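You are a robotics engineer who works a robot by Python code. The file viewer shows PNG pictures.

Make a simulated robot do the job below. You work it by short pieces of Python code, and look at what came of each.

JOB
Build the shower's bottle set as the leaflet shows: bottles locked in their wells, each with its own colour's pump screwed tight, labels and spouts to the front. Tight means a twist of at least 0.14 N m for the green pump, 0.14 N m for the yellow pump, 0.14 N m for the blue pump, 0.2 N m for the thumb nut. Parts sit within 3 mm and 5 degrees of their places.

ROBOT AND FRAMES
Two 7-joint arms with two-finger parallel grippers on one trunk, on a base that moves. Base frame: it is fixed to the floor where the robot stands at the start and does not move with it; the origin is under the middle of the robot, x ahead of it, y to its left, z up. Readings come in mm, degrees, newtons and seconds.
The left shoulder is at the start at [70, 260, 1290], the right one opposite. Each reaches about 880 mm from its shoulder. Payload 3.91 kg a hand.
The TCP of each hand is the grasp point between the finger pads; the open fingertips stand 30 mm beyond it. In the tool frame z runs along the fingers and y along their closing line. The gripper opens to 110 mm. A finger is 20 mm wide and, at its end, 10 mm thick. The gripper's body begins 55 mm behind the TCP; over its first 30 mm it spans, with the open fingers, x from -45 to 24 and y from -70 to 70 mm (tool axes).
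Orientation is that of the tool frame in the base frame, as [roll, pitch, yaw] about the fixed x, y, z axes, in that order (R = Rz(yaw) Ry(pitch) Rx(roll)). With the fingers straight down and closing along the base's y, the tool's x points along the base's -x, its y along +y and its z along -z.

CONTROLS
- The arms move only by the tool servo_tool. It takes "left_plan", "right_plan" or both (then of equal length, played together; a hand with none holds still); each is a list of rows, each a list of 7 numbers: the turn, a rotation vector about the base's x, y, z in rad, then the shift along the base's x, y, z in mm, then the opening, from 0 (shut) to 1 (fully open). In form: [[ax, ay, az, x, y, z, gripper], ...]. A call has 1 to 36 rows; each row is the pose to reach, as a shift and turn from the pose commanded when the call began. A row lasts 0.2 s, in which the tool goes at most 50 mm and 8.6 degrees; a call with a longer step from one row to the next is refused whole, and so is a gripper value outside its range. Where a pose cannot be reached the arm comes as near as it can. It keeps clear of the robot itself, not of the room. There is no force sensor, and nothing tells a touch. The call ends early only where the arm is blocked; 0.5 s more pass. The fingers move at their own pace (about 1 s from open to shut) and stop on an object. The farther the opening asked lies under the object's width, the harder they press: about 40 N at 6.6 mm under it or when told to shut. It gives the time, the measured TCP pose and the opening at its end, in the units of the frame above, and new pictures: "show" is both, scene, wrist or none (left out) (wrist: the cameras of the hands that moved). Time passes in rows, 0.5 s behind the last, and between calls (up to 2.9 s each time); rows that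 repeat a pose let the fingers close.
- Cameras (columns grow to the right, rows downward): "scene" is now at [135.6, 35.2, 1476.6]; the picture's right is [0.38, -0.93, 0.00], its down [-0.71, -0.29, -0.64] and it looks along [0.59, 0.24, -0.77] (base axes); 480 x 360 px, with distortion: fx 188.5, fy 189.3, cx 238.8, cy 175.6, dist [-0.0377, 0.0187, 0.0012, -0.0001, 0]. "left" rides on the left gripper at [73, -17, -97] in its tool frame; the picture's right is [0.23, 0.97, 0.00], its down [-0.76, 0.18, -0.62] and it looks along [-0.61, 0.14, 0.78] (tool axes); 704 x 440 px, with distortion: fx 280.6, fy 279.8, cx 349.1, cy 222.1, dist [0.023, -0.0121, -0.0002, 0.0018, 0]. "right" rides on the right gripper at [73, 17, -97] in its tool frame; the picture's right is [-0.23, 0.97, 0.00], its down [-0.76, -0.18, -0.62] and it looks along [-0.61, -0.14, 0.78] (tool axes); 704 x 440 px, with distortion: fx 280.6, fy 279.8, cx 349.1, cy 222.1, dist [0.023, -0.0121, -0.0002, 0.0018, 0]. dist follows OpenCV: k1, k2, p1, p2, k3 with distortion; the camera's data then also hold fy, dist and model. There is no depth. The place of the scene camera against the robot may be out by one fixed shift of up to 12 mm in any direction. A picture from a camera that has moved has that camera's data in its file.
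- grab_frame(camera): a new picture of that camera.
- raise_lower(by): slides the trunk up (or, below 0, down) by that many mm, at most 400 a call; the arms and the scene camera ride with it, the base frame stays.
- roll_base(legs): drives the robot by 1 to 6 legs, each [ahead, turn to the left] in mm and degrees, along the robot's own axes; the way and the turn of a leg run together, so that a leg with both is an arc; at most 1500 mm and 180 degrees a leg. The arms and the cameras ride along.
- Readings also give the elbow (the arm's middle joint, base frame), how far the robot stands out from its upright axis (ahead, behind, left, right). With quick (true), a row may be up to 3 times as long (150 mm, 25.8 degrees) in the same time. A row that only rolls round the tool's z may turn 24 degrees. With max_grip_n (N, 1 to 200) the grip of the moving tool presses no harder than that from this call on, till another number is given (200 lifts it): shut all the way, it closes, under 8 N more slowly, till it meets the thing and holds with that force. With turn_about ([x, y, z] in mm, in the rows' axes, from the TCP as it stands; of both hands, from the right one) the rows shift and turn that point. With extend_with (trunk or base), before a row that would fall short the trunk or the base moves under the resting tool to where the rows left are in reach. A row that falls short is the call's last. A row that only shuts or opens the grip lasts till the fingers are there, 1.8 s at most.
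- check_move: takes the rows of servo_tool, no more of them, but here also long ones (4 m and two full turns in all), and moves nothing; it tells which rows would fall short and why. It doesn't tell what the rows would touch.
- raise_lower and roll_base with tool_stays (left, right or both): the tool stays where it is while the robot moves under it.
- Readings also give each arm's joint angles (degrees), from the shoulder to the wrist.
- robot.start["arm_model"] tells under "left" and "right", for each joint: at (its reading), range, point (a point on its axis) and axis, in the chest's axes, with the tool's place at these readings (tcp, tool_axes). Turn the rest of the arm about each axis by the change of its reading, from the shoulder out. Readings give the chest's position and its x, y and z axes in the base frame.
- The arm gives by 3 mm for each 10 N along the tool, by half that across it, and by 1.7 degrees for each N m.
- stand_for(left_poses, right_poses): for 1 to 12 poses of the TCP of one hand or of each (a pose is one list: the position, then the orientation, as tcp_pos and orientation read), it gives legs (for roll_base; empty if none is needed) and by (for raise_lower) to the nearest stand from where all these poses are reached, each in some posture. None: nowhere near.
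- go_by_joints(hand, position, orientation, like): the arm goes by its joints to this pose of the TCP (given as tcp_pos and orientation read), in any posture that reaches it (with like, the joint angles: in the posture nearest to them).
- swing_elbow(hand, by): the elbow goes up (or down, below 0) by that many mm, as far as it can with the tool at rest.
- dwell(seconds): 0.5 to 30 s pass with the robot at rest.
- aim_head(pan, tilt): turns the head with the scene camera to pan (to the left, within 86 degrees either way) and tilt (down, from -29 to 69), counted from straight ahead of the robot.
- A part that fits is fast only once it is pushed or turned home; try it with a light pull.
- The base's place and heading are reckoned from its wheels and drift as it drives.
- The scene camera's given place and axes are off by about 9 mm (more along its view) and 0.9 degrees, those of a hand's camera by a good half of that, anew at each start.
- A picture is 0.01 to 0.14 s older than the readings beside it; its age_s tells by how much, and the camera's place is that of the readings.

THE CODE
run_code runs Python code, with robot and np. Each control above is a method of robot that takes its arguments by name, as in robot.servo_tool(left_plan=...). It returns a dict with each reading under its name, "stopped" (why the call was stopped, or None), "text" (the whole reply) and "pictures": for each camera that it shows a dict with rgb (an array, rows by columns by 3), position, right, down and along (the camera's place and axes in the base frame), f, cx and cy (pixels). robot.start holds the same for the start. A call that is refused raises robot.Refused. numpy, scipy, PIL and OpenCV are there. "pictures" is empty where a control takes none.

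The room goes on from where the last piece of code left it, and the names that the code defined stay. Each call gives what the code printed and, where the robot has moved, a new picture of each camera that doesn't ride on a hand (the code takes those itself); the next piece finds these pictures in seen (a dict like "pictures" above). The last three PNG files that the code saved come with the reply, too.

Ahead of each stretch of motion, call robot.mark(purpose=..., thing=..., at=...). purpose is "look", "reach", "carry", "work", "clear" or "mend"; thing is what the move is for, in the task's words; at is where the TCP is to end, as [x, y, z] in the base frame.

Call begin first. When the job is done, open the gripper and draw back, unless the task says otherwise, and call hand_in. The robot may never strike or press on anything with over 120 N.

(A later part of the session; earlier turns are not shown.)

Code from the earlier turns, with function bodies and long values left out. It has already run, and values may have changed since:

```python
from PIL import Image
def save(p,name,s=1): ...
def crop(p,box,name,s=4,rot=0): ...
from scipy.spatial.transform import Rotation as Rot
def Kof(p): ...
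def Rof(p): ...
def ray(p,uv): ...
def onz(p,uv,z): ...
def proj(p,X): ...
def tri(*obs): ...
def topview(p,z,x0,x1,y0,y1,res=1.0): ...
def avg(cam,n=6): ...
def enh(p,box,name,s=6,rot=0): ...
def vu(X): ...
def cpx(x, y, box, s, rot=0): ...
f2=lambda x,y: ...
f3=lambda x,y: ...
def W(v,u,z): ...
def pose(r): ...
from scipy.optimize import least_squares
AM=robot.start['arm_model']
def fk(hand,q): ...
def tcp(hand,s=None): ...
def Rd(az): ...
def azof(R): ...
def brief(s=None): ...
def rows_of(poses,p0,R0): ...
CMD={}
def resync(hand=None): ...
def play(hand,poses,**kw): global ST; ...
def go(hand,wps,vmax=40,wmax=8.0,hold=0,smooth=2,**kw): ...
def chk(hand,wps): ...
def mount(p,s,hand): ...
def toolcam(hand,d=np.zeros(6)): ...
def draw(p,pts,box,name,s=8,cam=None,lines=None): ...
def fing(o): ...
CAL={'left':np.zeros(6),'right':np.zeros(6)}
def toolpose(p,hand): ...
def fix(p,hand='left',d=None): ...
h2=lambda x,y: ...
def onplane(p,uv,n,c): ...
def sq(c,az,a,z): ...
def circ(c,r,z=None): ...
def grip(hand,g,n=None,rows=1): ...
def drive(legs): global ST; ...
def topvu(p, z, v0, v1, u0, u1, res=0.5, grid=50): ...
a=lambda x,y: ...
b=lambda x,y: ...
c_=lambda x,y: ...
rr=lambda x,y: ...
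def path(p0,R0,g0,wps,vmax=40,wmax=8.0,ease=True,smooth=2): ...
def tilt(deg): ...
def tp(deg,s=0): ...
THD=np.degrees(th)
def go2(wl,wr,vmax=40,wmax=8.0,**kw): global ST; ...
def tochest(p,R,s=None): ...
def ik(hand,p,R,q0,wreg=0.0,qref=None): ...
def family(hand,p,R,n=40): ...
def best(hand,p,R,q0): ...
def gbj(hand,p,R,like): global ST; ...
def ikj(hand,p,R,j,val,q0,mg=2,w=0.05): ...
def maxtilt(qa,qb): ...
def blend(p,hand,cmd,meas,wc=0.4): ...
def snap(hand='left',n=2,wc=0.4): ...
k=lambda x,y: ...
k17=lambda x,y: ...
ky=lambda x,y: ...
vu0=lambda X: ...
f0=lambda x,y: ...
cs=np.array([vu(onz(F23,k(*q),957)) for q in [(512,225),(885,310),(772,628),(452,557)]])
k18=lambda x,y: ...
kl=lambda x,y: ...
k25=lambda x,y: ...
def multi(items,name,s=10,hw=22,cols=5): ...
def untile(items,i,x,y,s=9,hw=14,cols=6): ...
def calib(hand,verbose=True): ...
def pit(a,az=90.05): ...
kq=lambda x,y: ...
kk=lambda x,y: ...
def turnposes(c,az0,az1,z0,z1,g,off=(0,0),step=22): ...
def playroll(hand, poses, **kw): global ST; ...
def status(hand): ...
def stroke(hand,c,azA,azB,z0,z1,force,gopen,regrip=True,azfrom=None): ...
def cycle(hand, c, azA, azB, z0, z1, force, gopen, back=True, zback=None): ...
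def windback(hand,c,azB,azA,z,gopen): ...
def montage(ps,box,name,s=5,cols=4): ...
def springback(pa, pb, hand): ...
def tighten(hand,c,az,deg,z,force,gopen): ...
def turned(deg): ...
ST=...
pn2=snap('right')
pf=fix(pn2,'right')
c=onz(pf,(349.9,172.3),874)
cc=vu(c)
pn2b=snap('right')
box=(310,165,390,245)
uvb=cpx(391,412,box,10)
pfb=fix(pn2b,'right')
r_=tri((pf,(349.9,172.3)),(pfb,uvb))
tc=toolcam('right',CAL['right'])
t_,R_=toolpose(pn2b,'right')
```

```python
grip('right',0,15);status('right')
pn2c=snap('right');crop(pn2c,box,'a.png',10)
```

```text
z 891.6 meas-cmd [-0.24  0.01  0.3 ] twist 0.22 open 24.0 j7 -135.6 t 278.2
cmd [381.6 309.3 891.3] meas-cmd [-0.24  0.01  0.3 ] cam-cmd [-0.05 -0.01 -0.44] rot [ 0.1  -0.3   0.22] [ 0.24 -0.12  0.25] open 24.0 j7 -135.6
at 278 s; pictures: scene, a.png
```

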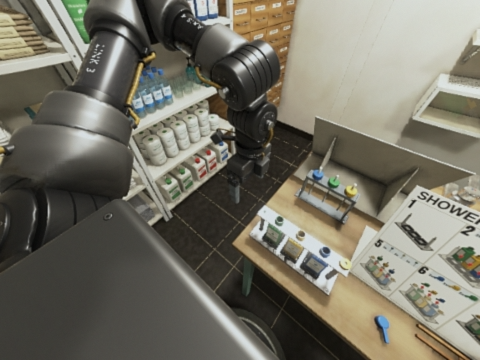

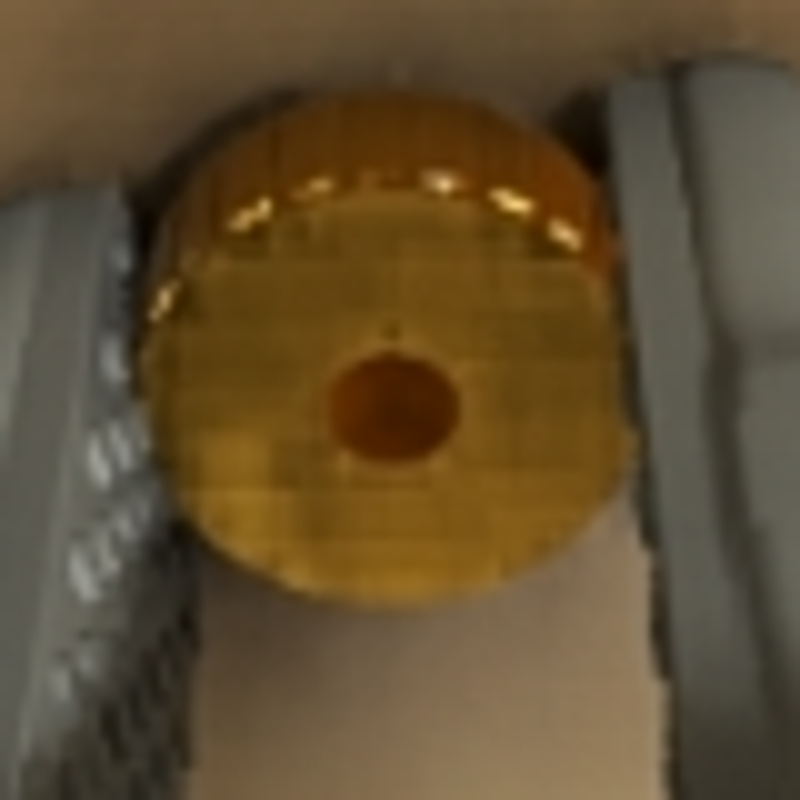

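```python
print(ST['text'])
print(vu(np.array(ST['left_elbow'])) if 'left_elbow' in ST else list(ST.keys()))
ps=avg('scene',3);crop(ps,(0,0,480,360),'a.png',3)
pl=avg('left',2);crop(pl,(0,0,704,440),'b.png',2)
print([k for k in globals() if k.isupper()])
```

```text
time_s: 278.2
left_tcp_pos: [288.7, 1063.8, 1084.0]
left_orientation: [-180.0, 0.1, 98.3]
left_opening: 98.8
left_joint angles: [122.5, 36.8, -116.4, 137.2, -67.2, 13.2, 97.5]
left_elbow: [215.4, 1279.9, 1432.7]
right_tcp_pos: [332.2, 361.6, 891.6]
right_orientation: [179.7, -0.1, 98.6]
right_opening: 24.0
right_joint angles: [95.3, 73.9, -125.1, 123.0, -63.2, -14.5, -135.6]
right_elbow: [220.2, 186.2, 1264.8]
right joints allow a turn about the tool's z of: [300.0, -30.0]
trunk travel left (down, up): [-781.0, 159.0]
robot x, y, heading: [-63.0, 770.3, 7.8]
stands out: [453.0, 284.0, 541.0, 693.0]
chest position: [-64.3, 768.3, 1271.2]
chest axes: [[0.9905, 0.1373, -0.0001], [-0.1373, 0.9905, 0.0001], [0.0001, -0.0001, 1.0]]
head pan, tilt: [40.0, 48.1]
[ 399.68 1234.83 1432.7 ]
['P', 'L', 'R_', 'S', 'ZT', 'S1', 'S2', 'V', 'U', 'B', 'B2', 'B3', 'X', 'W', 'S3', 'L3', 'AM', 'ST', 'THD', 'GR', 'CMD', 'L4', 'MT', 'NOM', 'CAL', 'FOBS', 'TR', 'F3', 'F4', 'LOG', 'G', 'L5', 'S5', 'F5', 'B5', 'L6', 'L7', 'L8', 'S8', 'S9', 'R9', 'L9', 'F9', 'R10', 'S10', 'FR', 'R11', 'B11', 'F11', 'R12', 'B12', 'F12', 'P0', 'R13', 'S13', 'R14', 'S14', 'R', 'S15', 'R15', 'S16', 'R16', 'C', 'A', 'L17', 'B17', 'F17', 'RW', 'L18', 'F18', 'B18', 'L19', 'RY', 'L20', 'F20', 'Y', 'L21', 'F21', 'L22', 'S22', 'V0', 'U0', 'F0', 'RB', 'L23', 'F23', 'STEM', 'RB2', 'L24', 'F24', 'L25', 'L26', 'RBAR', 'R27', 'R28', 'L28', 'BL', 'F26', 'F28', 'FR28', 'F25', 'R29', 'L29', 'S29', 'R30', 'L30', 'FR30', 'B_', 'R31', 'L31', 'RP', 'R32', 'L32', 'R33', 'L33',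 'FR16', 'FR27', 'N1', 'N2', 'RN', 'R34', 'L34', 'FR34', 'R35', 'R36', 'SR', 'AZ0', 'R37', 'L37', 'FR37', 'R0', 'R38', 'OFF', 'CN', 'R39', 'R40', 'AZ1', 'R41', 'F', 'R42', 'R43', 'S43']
at 278 s; pictures: a.png, b.png
```

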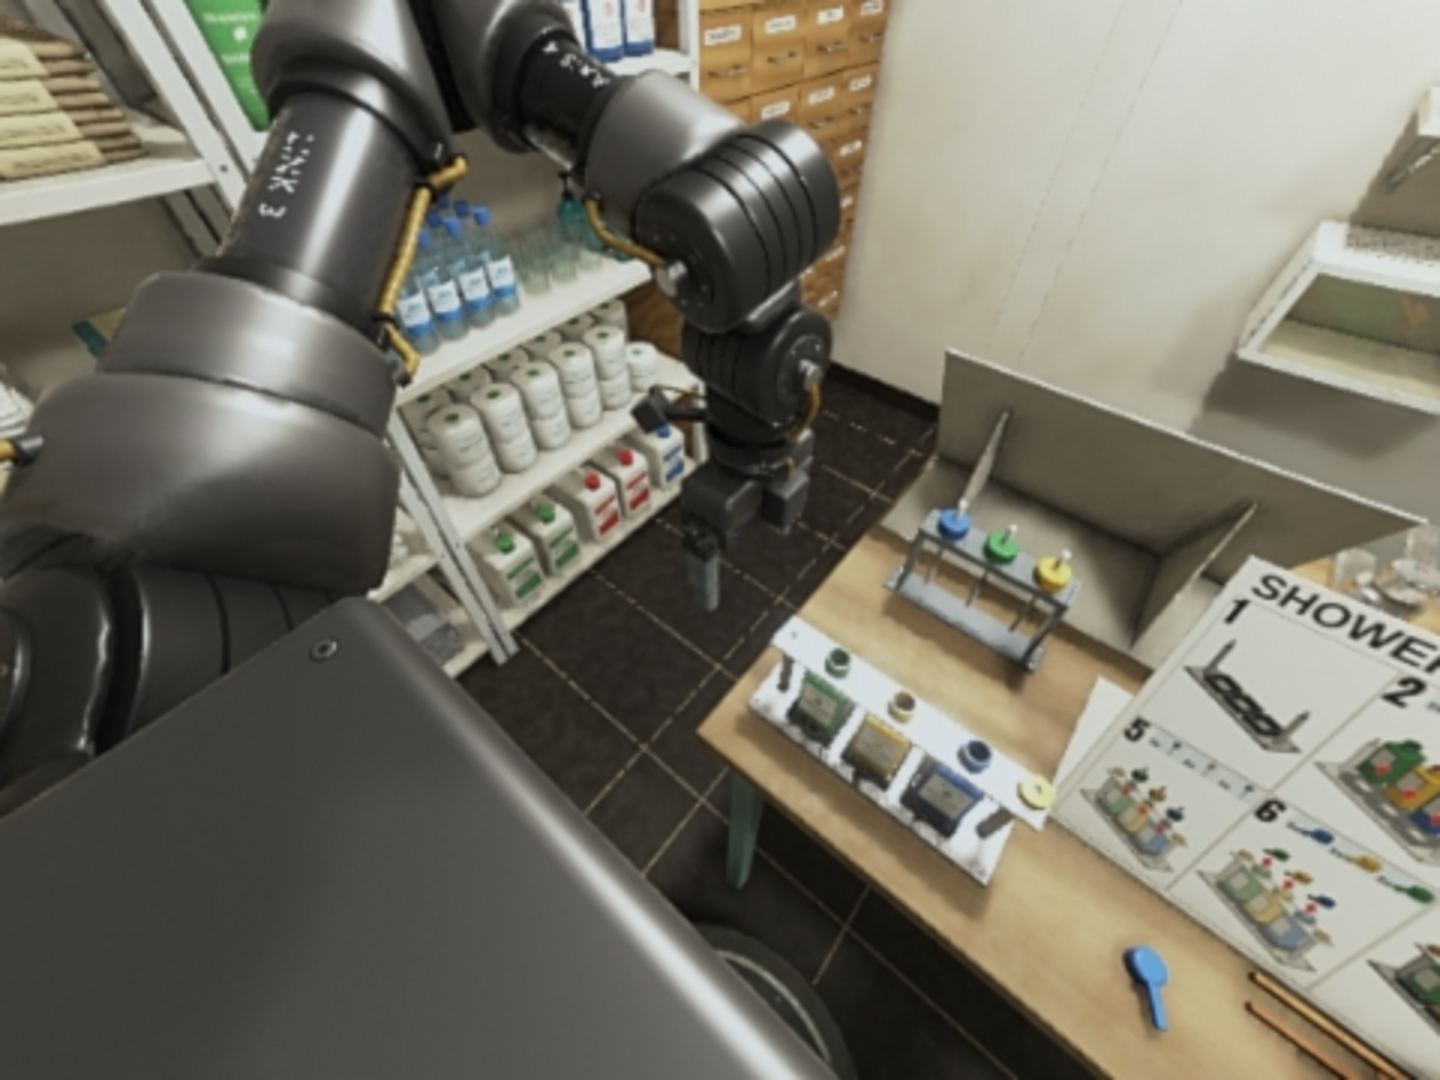

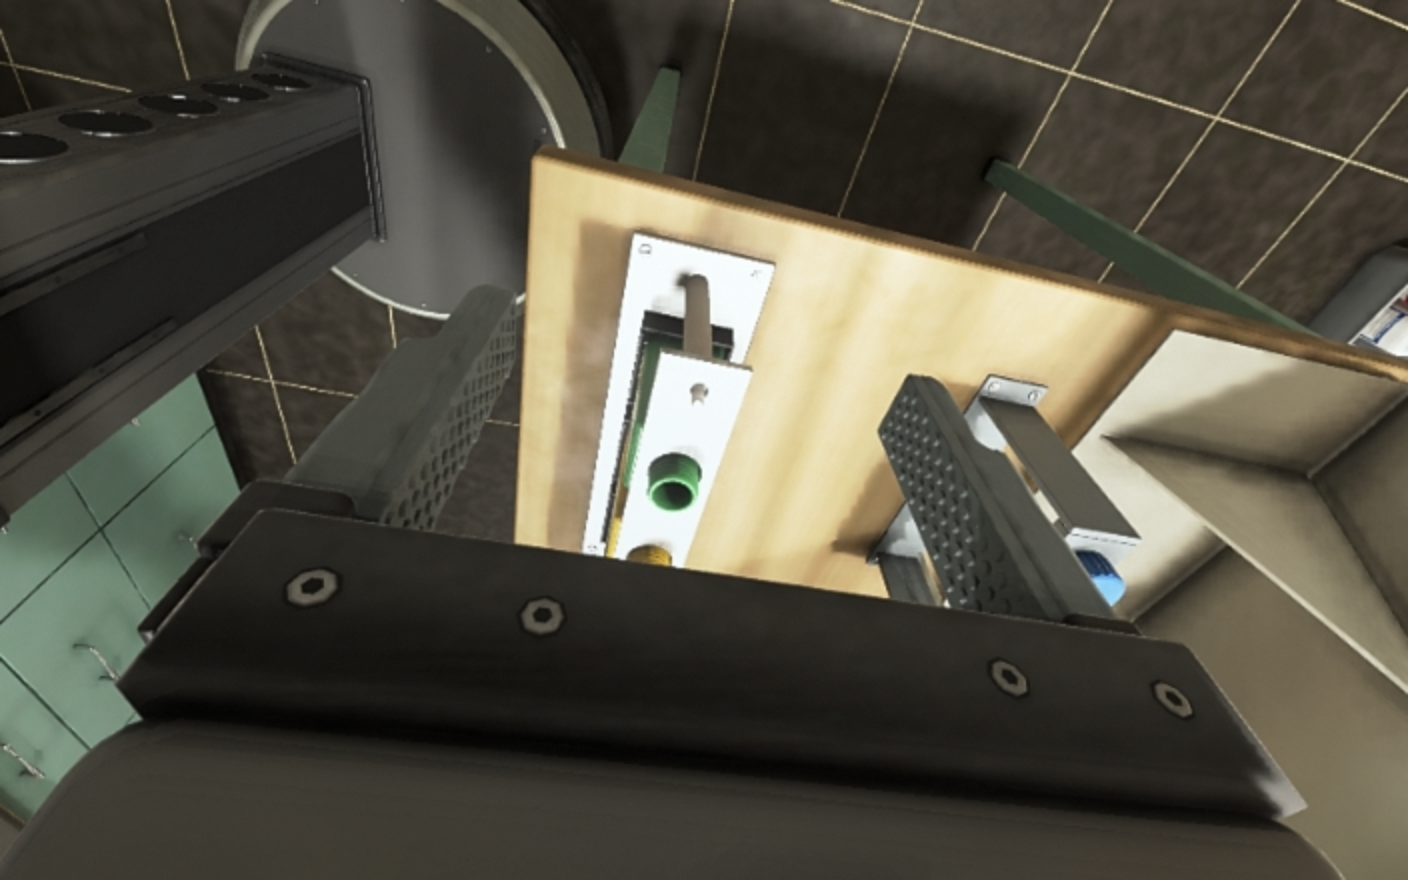

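```python
print(vu(onz(ps,(505/3,662/3),0)), vu(onz(ps,(830/3,372/3),0)))
q0=np.array(ST['right_joint angles'])
print(AM['right']['range'])
for deg in (14,16,18,20):
    s=turned(deg)
    for nm,c,z in (('Lpost',(449,953),1012),('green',(448.4,902.5),1030),('blue',(448.5,766),1030),('rackB',(673,888.5),1020),('rackY',(673,778),1020),('rackBup',(673,888.5),1150),('greenup',(448.4,902.5),1150)):
        pc,Rc=tochest(W(*c,z),Rd(THD+40),s);rg=np.array(AM['right']['range'])
        def f(q):
            a,B_,_=fk('right',q);m=np.minimum(q-rg[:,0],rg[:,1]-q)[:6]
            return np.concatenate([(a-pc),300*Rot.from_matrix(B_@Rc.T).as_rotvec(),0.3*np.exp(-m/12)])
        r=least_squares(f,[100,10,-110,120,-60,0,-10],bounds=(rg[:,0],rg[:,1]))
        print(deg,nm,r.x.round(0),round(np.linalg.norm(r.fun[:6]),2))
```

```text
[ 398.1  1804.05    0.  ] [2261.07 1869.17    0.  ]
[[-66.0, 170.0], [-23.0, 147.0], [-147.0, 147.0], [2.0, 144.0], [-84.0, 84.0], [-115.0, 115.0], [-172.0, 172.0]]
14 Lpost [ 107.  -14. -110.   91.  -65.   15.  -10.] 0.0
14 green [ 112.   -8. -113.  104.  -60.   15.   -5.] 0.0
14 blue [ 116.    9. -118.  128.  -56.    6.   -3.] 0.0
14 rackB [ 103.  -11. -128.   51.  -65.   35.  -51.] 0.0
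14 rackY [ 107.    8. -125.   76.  -62.   24.  -48.] 0.0
14 rackBup [ 117.  -13. -135.   50.  -66.   52.  -53.] 0.0
14 greenup [ 129.   -6. -110.  104.  -57.   32.   -4.] 0.0
16 Lpost [ 107.  -12. -112.   94.  -64.   15.   -8.] 0.0
16 green [ 112.   -6. -114.  106.  -59.   15.   -3.] 0.0
16 blue [ 116.   11. -119.  130.  -56.    6.   -1.] 0.0
16 rackB [ 104.   -7. -127.   56.  -64.   32.  -49.] 0.0
16 rackY [ 108.   11. -125.   79.  -62.   23.  -47.] 0.0
16 rackBup [ 118.   -9. -132.   55.  -67.   49.  -51.] 0.0
16 greenup [ 129.   -4. -111.  106.  -56.   31.   -3.] 0.0
18 Lpost [ 108.  -10. -113.   96.  -62.   15.   -6.] 0.0
18 green [ 113.   -4. -115.  108.  -58.   14.   -1.] 0.0
18 blue [ 116.   13. -120.  132.  -56.    5.    1.] 0.0
18 rackB [ 105.   -3. -126.   61.  -64.   30.  -46.] 0.0
18 rackY [ 108.   15. -125.   82.  -62.   22.  -45.] 0.0
18 rackBup [ 119.   -5. -131.   59.  -66.   47.  -48.] 0.0
18 greenup [ 130.   -2. -112.  108.  -55.   31.   -1.] 0.0
20 Lpost [ 109.   -8. -114.   99.  -61.   14.   -3.] 0.0
20 green [ 114.   -2. -115.  111.  -58.   13.    1.] 0.0
20 blue [ 116.   15. -120.  134.  -56.    4.    3.] 0.0
20 rackB [ 106.    1. -126.   65.  -63.   29.  -44.] 0.0
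20 rackY [ 109.   18. -125.   85.  -62.   20.  -44.] 0.0
20 rackBup [ 120.   -2. -130.   64.  -66.   44.  -46.] 0.0
20 greenup [ 130.    0. -113.  110.  -55.   30.    1.] 0.0
at 278 s; pictures: none, as the robot has not moved
```

```python
wp=[(W(381.6,312,935),Rd(THD+90),0,25),(W(400,470,1020),Rd(THD+100),0,45),(W(440,660,1060),Rd(THD+145),0,45),(W(485.7,820.8,1055),Rd(THD+180),0,40)]
c=chk('right',wp)
if 'every row is in reach' in c['text']:
    robot.mark(purpose='carry',thing='thumb nut',at=[float(x) for x in W(449,953,1016)])
    if go('right',wp):
        brief()
        drive([[0,18]])
        R50=snap('right');crop(R50,(0,0,704,440),'a.png',2)
```

```text
every row is in reach
left vu [ 440.78 1010.24 1084.1 ] az 89.92 zaxis [ 0.01 -0.1 ] open 98.8 q [122.6, 36.8, -116.4, 137.2, -67.3, 13.3, 97.5]
right vu [ 486.93  820.58 1056.6 ] az 179.82 zaxis [-0.13  0.18] open 24.0 q [112.3, -8.8, -108.6, 97.5, -65.0, 19.0, -163.4]
t 282.1 stopped None base (array([ 49.97, 771.26]), np.float64(-0.5823809470754755)) chest z 1269.9 {}
left vu [ 347.6  1117.36 1085.  ] az 107.82 zaxis [-0.05 -0.13] open 98.8 q [122.5, 36.8, -116.3, 137.2, -67.3, 13.3, 97.5]
right vu [ 449.8  952.1 1056.4] az 197.62 zaxis [-0.18  0.14] open 24.0 q [112.3, -8.7, -108.6, 97.6, -65.0, 19.0, -163.3]
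t 283.7 stopped None base (array([ 51.86, 770.37]), np.float64(17.617619052924525)) chest z 1270.0 {}
cmd [ 449.8  952.1 1056.4] meas-cmd [0. 0. 0.] cam-cmd [ 1.48 -1.58 -1.41] rot [0. 0. 0.] [0.   0.1  0.02] open 24.0 j7 -163.3
at 284 s; pictures: scene, a.png
```

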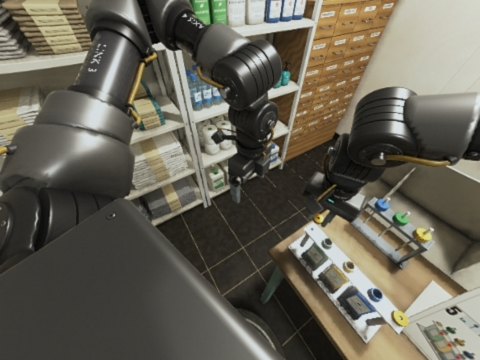

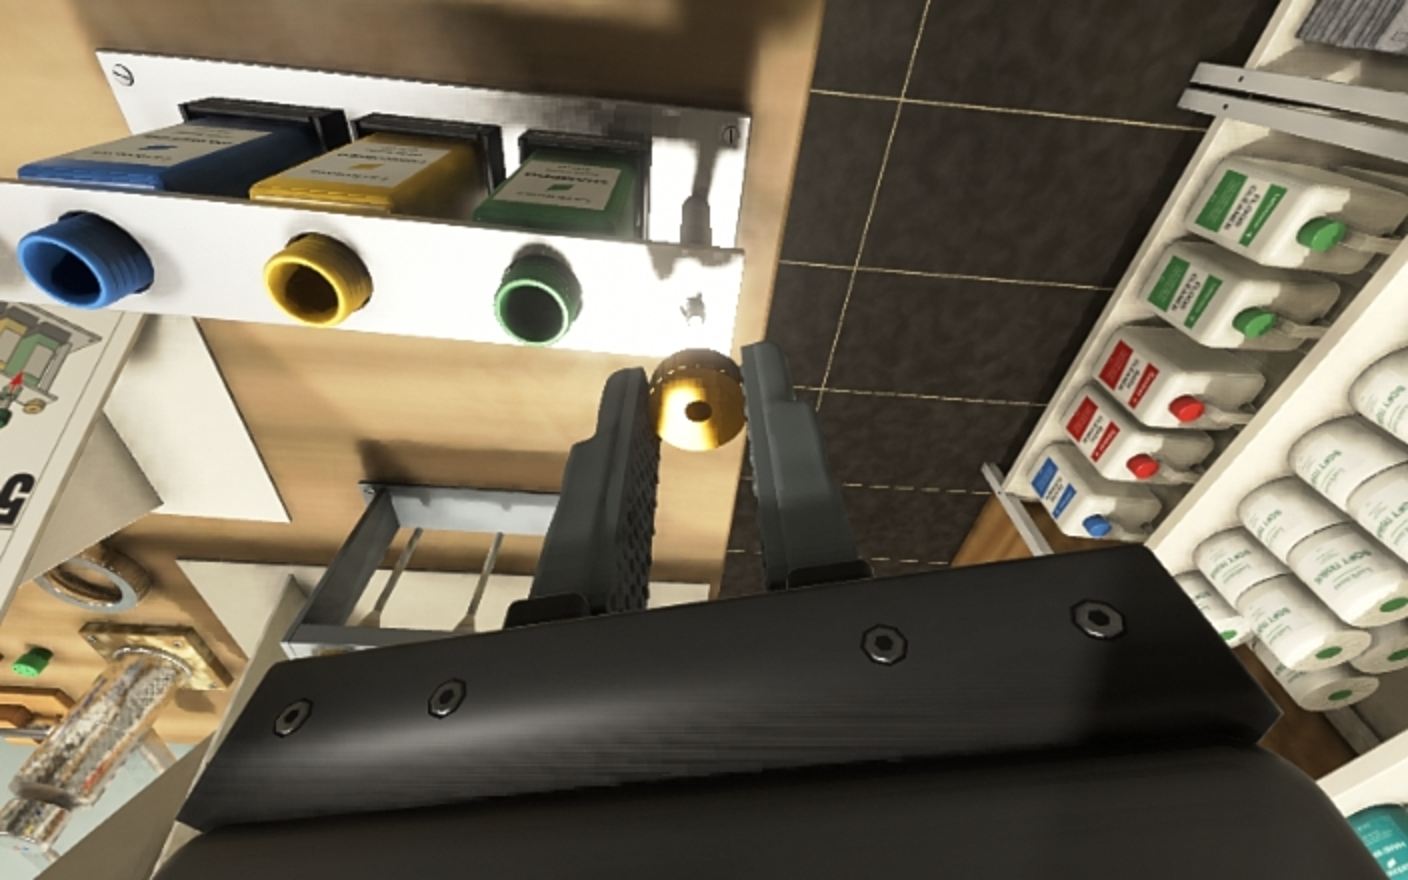

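```python
R50=snap('right',4,wc=0.0)
b1=(325,130,375,180);crop(R50,b1,'a.png',16)
b2=(0,90,300,190);crop(R50,b2,'b.png',5)
L50=avg('left',3);crop(L50,(0,0,704,440),'c.png',2)
```

```text
cmd [ 449.8  952.1 1056.4] meas-cmd [0. 0. 0.] cam-cmd [ 1.48 -1.58 -1.41] rot [0. 0. 0.] [0.   0.1  0.02] open 24.0 j7 -163.3
at 284 s; pictures: a.png, b.png, c.png
```

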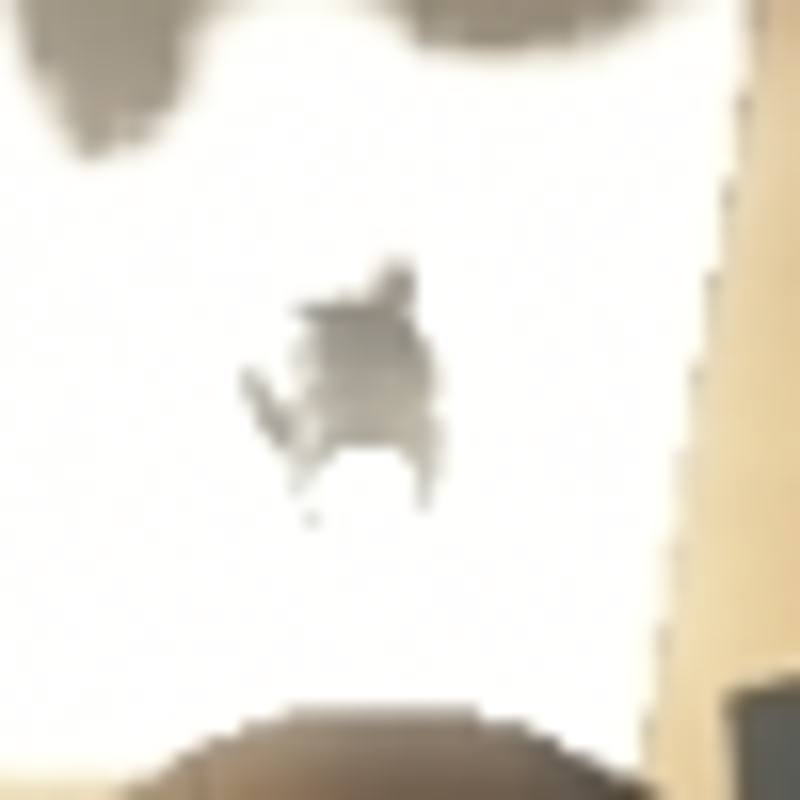

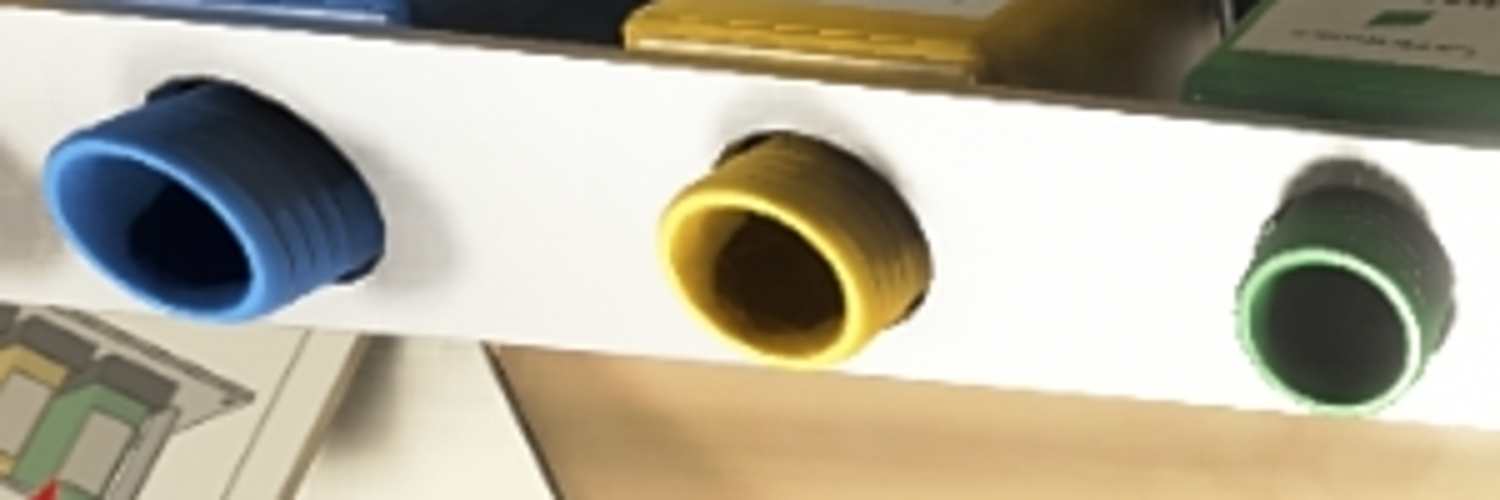

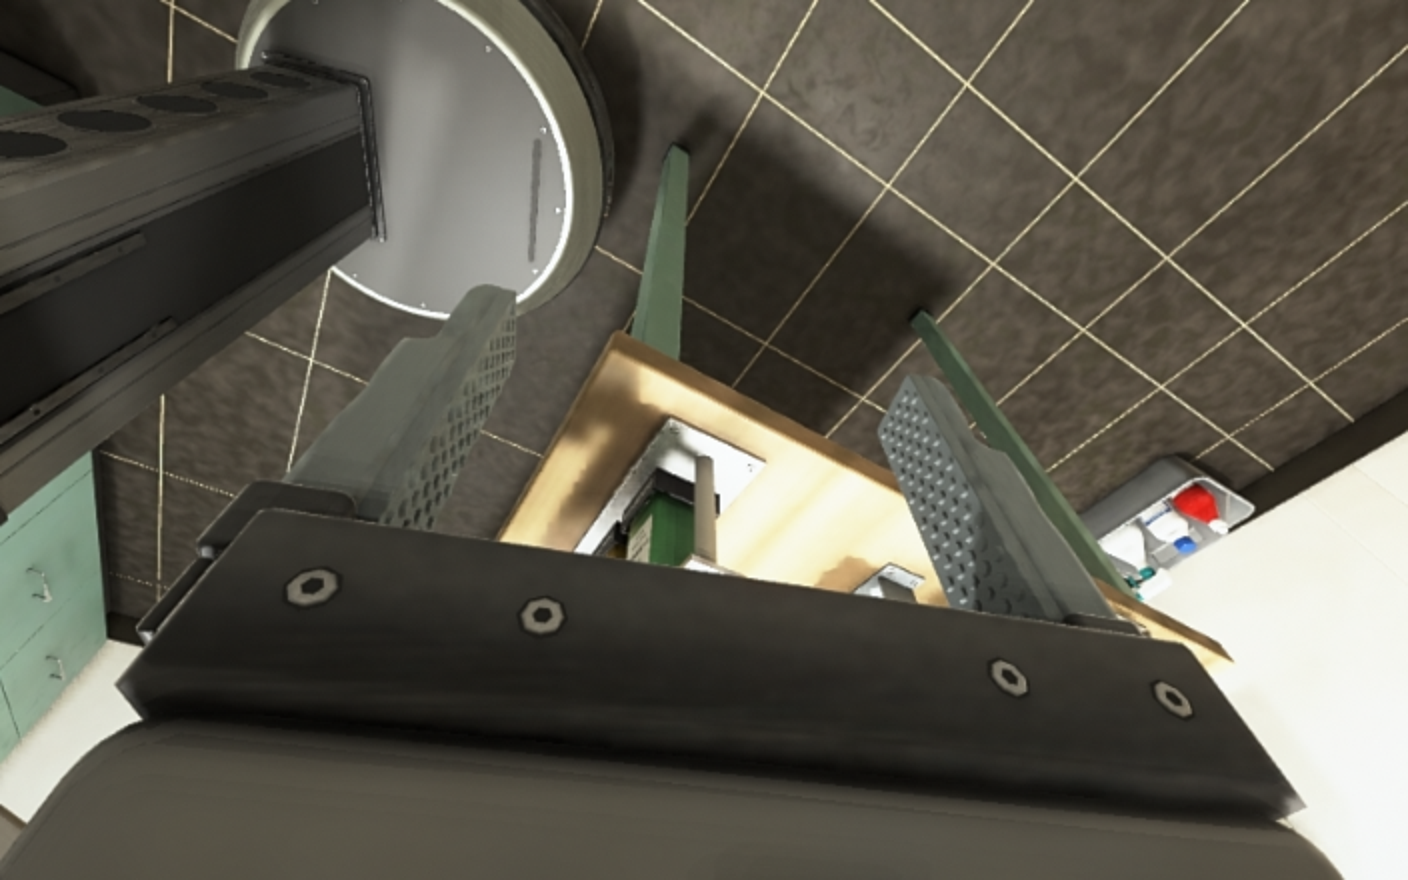

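```python
b0=W(49.97,771.26,0);b1_=W(51.86,770.37,0);Q=Rot.from_euler('z',18.2,degrees=True).as_matrix()
pc_=b1_+Q@(W(485.7,820.8,1055)-b0);print('transformed cmd',vu(pc_))
CMD['right']=(pc_*0.5+0.25*tcp('right')[0]+0.25*(tcp('right')[0]+W(1.48,-1.58,-1.41)-W(0,0,0)),Rd(THD+197.9));print(vu(CMD['right'][0]))
R50=snap('right',4,wc=1.0)
F50=fix(R50,'right')
uvs=cpx(365,487,b1,16)
for z in (985,987,989):print(z,vu(onz(F50,uvs,z)))
def ring(c,r,z): return [W(c[0]+r*np.cos(a),c[1]+r*np.sin(a),z) for a in np.linspace(0,2*np.pi,49)]
NK={}
for nm,px in (('blue',(163,231)),('yellow',(765,277)),('green',(1330,333))):
    NK[nm]=vu(onz(F50,cpx(*px,b2,5),990));print(nm,NK[nm])
cs=vu(onz(F50,uvs,987))
draw(F50,[],b2,'b.png',5,lines=[ring(NK[n],r,990) for n in NK for r in (9.5,12)]+[ring(NK[n],12,974.5) for n in NK])
draw(F50,[],b1,'a.png',16,lines=[ring(cs,3,987),ring(cs,3,974.5)])
t_,R_=toolpose(R50,'right')
print('nut in tool',[ (R_.T@(onz(F50,(348.9,205.3),t_[2]-d)-t_)).round(2) for d in (18,19.5,21)])
crop(R50,(310,165,390,245),'c.png',10)
```

```text
transformed cmd [ 450.32  953.53 1055.  ]
[ 450.43  952.42 1055.35]
cmd [ 450.43  952.42 1055.35] meas-cmd [-0.63 -0.32  1.05] cam-cmd [ 0.85 -1.89 -0.36] rot [ 0.16  0.16 -0.28] [ 0.16  0.25 -0.26] open 24.0 j7 -163.3
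Traceback (most recent call last):
  File "code103", line 5, in <module>
    F50=fix(R50,'right')
  File "code17", line 9, in fix
    t,R=toolpose(p,hand);c=toolcam(hand,d)
                           ~~~~~~~^^^^^^^^
  File "code16", line 9, in toolcam
    return dict(L,position=t+d[:3],right=R[:,0],down=R[:,1],along=R[:,2])
TypeError: cannot convert dictionary update sequence element #0 to a sequence
at 284 s; pictures: none, as the robot has not moved
```

```python
L=L50
F50=fix(R50,'right')
uvs=cpx(365,487,b1,16)
for z in (985,987,989):print(z,vu(onz(F50,uvs,z)))
def ring(c,r,z): return [W(c[0]+r*np.cos(a),c[1]+r*np.sin(a),z) for a in np.linspace(0,2*np.pi,49)]
NK={}
for nm,px in (('blue',(163,231)),('yellow',(765,277)),('green',(1330,333))):
    NK[nm]=vu(onz(F50,cpx(*px,b2,5),990));print(nm,NK[nm])
cs=vu(onz(F50,uvs,987))
draw(F50,[],b2,'b.png',5,lines=[ring(NK[n],r,990) for n in NK for r in (9.5,12)]+[ring(NK[n],12,974.5) for n in NK])
draw(F50,[],b1,'a.png',16,lines=[ring(cs,3,987),ring(cs,3,974.5)])
t_,R_=toolpose(R50,'right')
print('nut in tool',[ (R_.T@(onz(F50,(348.9,205.3),t_[2]-d)-t_)).round(2) for d in (18,19.5,21)])
crop(R50,(310,165,390,245),'c.png',10)
```

```text
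985 [450.79 951.39 985.  ]
987 [449.82 951.32 987.  ]
989 [448.85 951.26 989.  ]
blue [449.07 766.09 990.  ]
yellow [448.88 834.72 990.  ]
green [450.17 901.   990.  ]
nut in tool [array([ 1.  ,  0.32, 18.  ]), array([-0.03,  0.08, 19.5 ]), array([-1.05, -0.17, 21.  ])]
at 284 s; pictures: b.png, a.png, c.png
```

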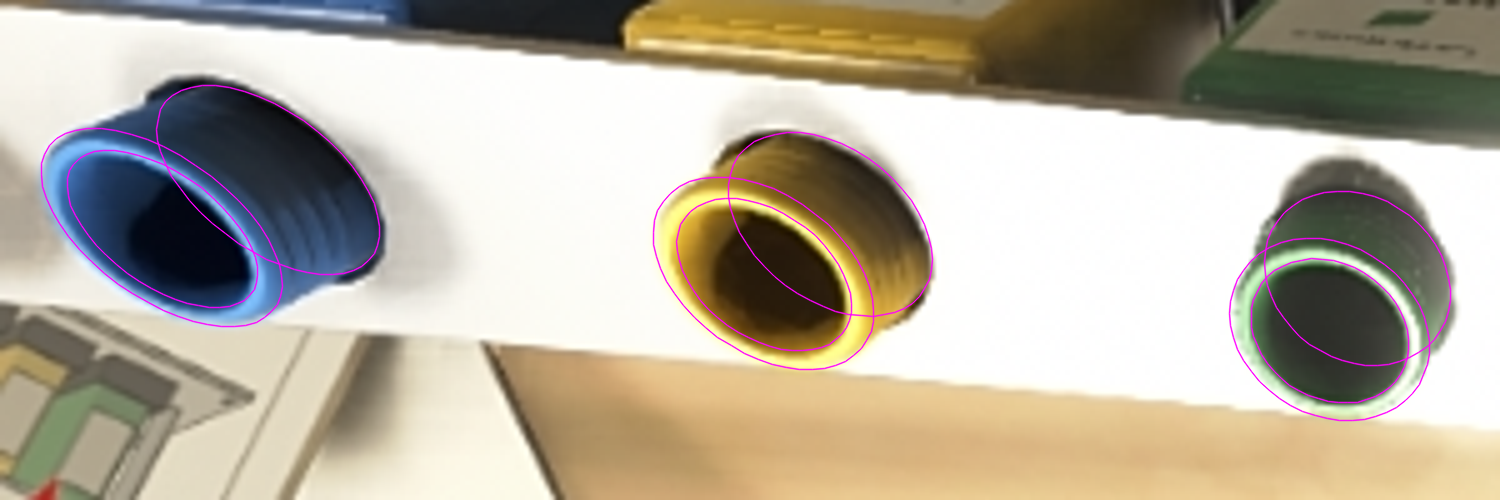

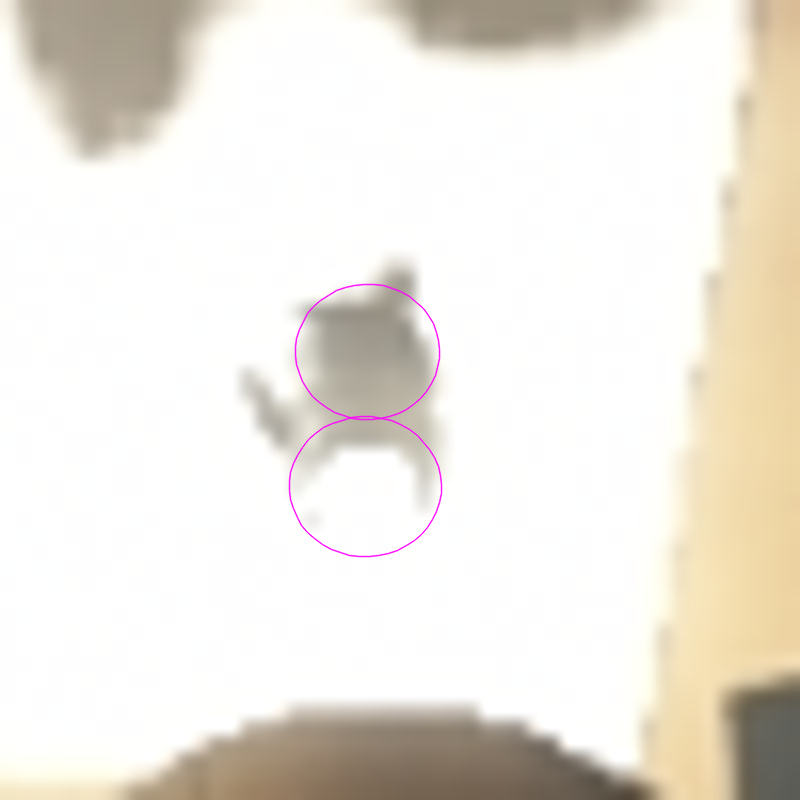

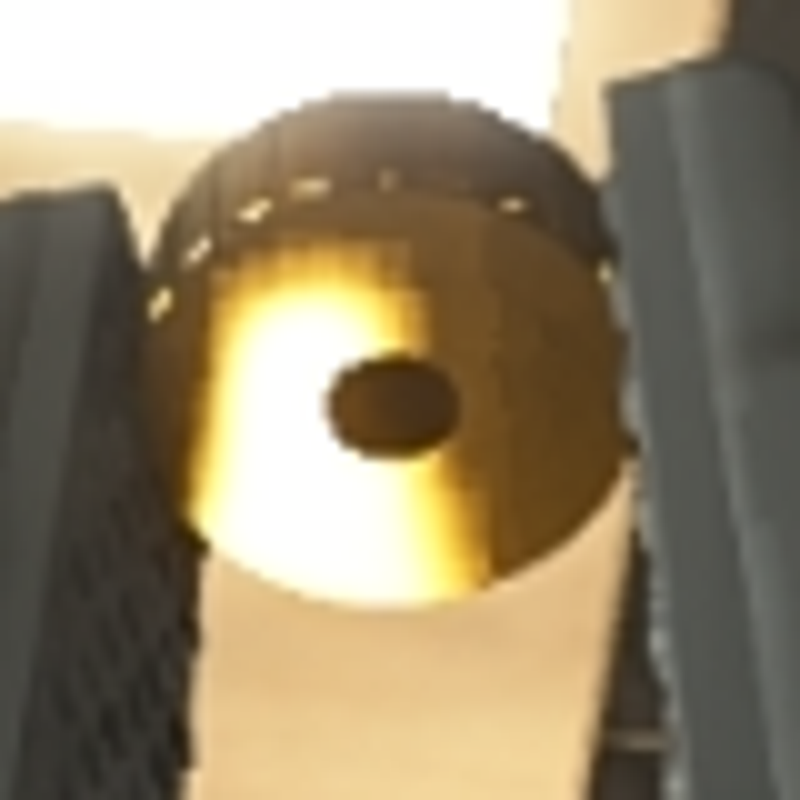

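```python
CL=(450.0,951.3);AZL=200
go('right',[(W(*CL,1030),Rd(THD+AZL),0,20),(W(*CL,1015),Rd(THD+AZL),0,6)]);status('right')
R51=snap('right',3);crop(R51,(290,140,410,260),'a.png',7)
S51=avg('scene',3);crop(S51,(280,190,360,270),'b.png',10)
```

```text
z 1016.1 meas-cmd [0.23 1.65 1.1 ] twist -0.48 open 24.0 j7 -165.3 t 285.1
cmd [ 450.   951.3 1015. ] meas-cmd [0.23 1.65 1.1 ] cam-cmd [-0.08 -0.1   1.3 ] rot [ 0.09  0.03 -0.48] [ 0.12  0.09 -0.39] open 24.0 j7 -165.3
at 285 s; pictures: scene, a.png, b.png
```

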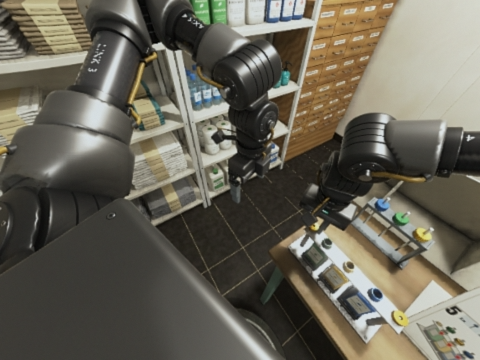

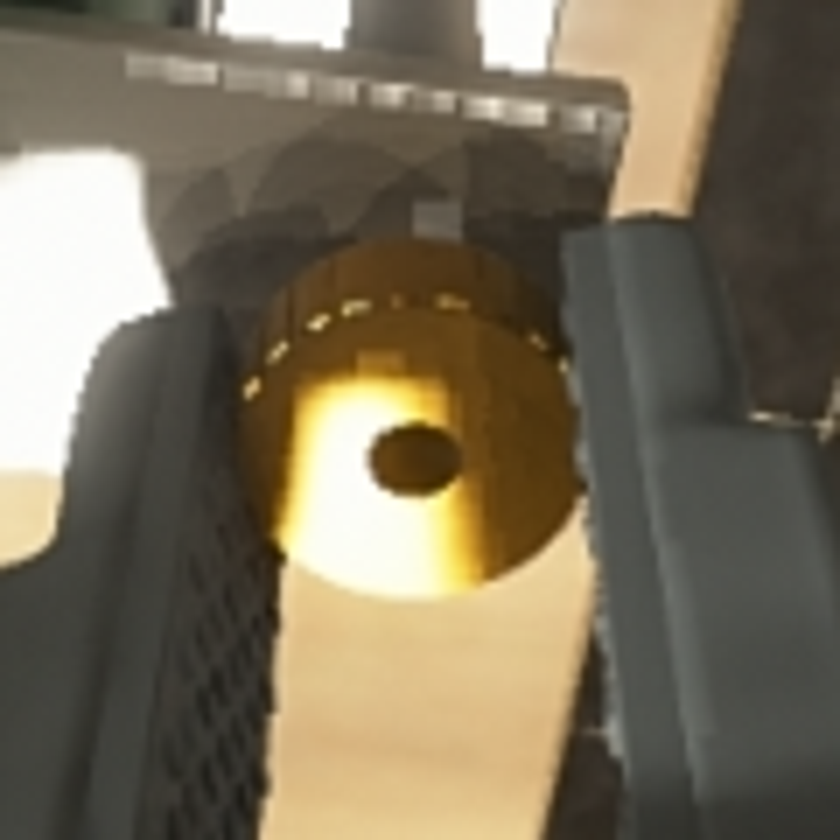

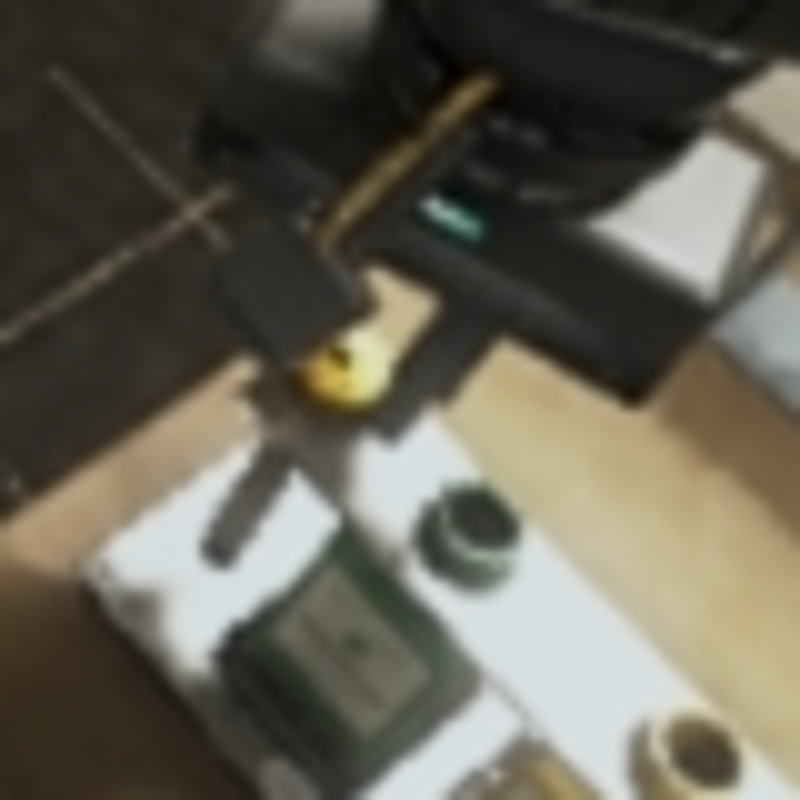

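```python
robot.mark(purpose='work',thing='thumb nut',at=[float(x) for x in W(*CL,1010)])
playroll('right',[(W(*CL,1013.5),Rd(THD+AZL),0)]+turnposes(CL,AZL,-128,1013,1012.3,0,step=23.8));status('right')
R52=snap('right',3);crop(R52,(290,140,410,260),'a.png',7)
S52=avg('scene',3);crop(S52,(280,190,360,270),'b.png',10)
```

```text
z 1012.6 meas-cmd [1.33 0.17 0.3 ] twist -0.38 open 24.0 j7 159.9 t 288.5
cmd [ 450.   951.3 1012.3] meas-cmd [1.33 0.17 0.3 ] cam-cmd [ 0.73 -1.13 -1.51] rot [ 0.14  0.02 -0.38] [ 0.03  0.13 -0.28] open 24.0 j7 159.9
at 289 s; pictures: scene, a.png, b.png
```

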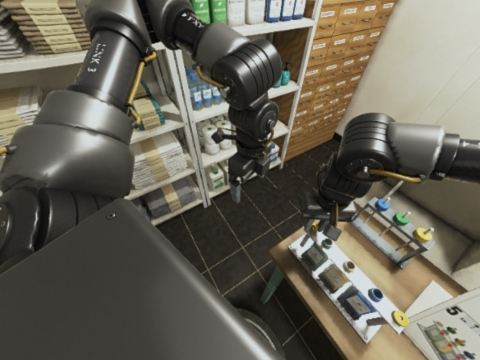

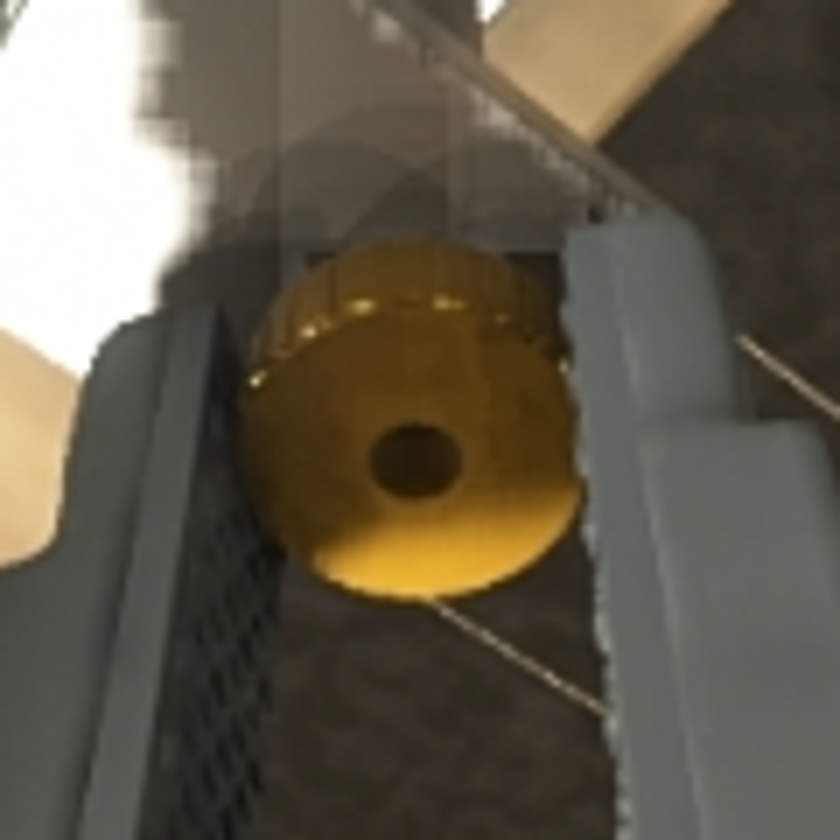

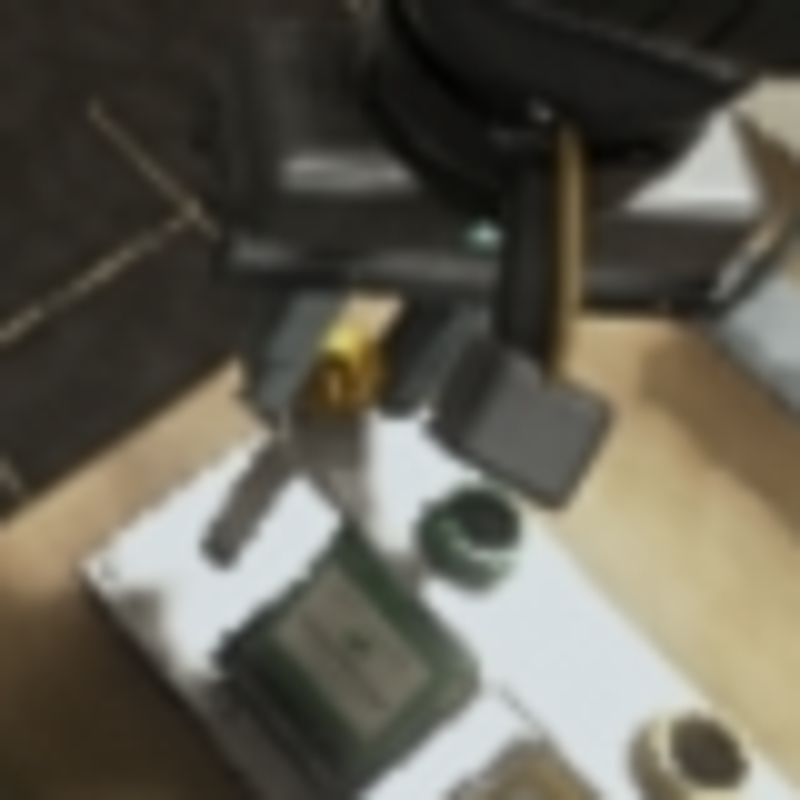

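```python
def hole(p,name=None,box=(335,192,363,220),s=14,gain=3):
    im=np.array(Image.fromarray(p['rgb']).crop(box).resize(((box[2]-box[0])*s,(box[3]-box[1])*s),Image.BICUBIC)).astype(float)
    return np.clip(255*(im/255)**0.55*1.3,0,255).astype(np.uint8)
windback('right',CL,-128,AZL,1012.3,.33);status('right')
R53=avg('right',4)
playroll('right',[(W(*CL,1011.8),Rd(THD+AZL),0)]+turnposes(CL,AZL,-132,1011.5,1010.7,0,step=23.8),max_grip_n=15);status('right')
R54=avg('right',4)
Image.fromarray(np.hstack([hole(p) for p in (R52,R53,R54)])).save('a.png')
crop(R53,(290,140,410,260),'b.png',7)
```

```text
z 1013.6 meas-cmd [-1.54  2.01  1.3 ] twist -0.08 open 36.3 j7 -158.9 t 292.4
z 1011.7 meas-cmd [ 0.32 -1.2   1.  ] twist -0.38 open 23.8 j7 164.0 t 297.1
at 297 s; pictures: scene, a.png, b.png
```

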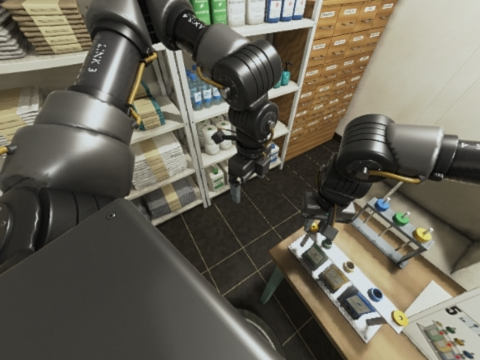

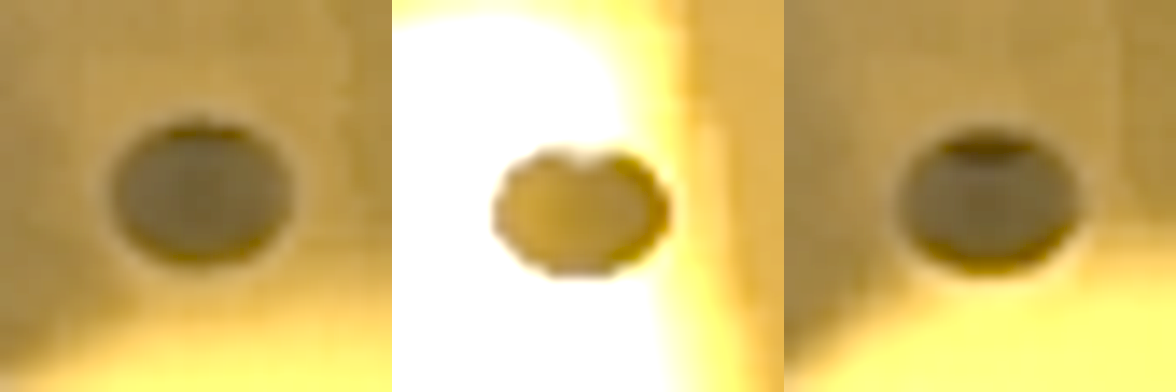

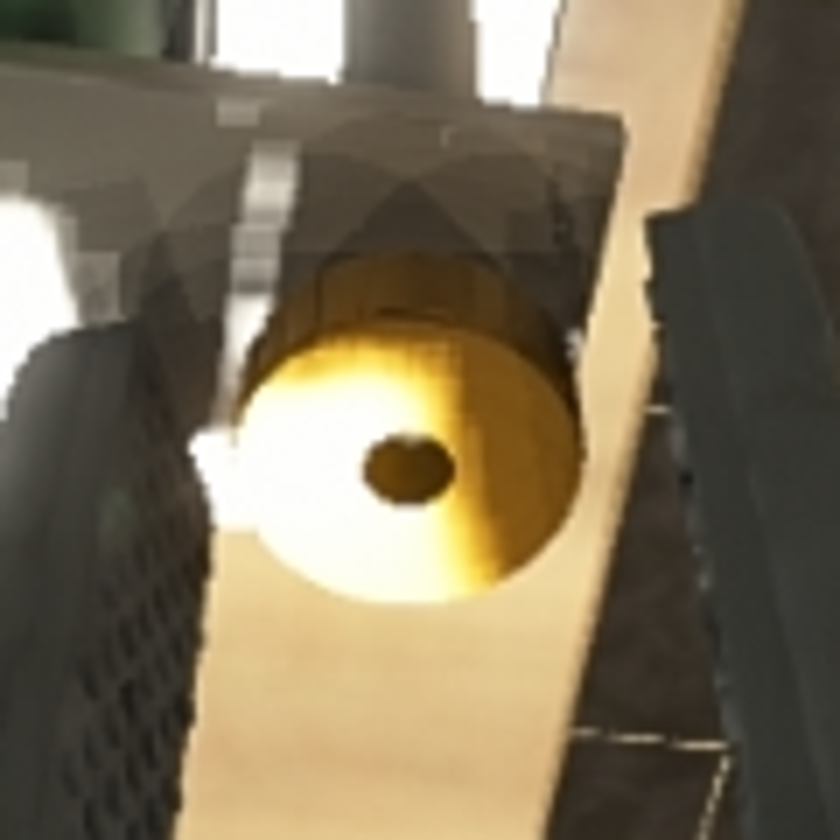

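```python
HP=[R54];azb=-132;z=1010.7
for k in range(3):
    windback('right',CL,azb,AZL,z,.33)
    z1=max(z-0.8,1009)
    playroll('right',[(W(*CL,z),Rd(THD+AZL),0)]+turnposes(CL,AZL,azb,z,z1,0,step=23.8),max_grip_n=15);status('right');z=z1
    HP.append(avg('right',4))
Image.fromarray(np.hstack([hole(p) for p in HP])).save('a.png')
crop(HP[-1],(290,140,410,260),'b.png',7)
```

```text
z 1011.2 meas-cmd [ 1.08 -0.8   1.3 ] twist -0.38 open 23.7 j7 164.3 t 305.5
z 1009.8 meas-cmd [0.88 1.25 0.7 ] twist -0.08 open 24.3 j7 163.2 t 313.8
z 1009.3 meas-cmd [ 0.05 -0.25  0.3 ] twist -0.28 open 24.1 j7 163.4 t 322.2
at 322 s; pictures: scene, a.png, b.png
```

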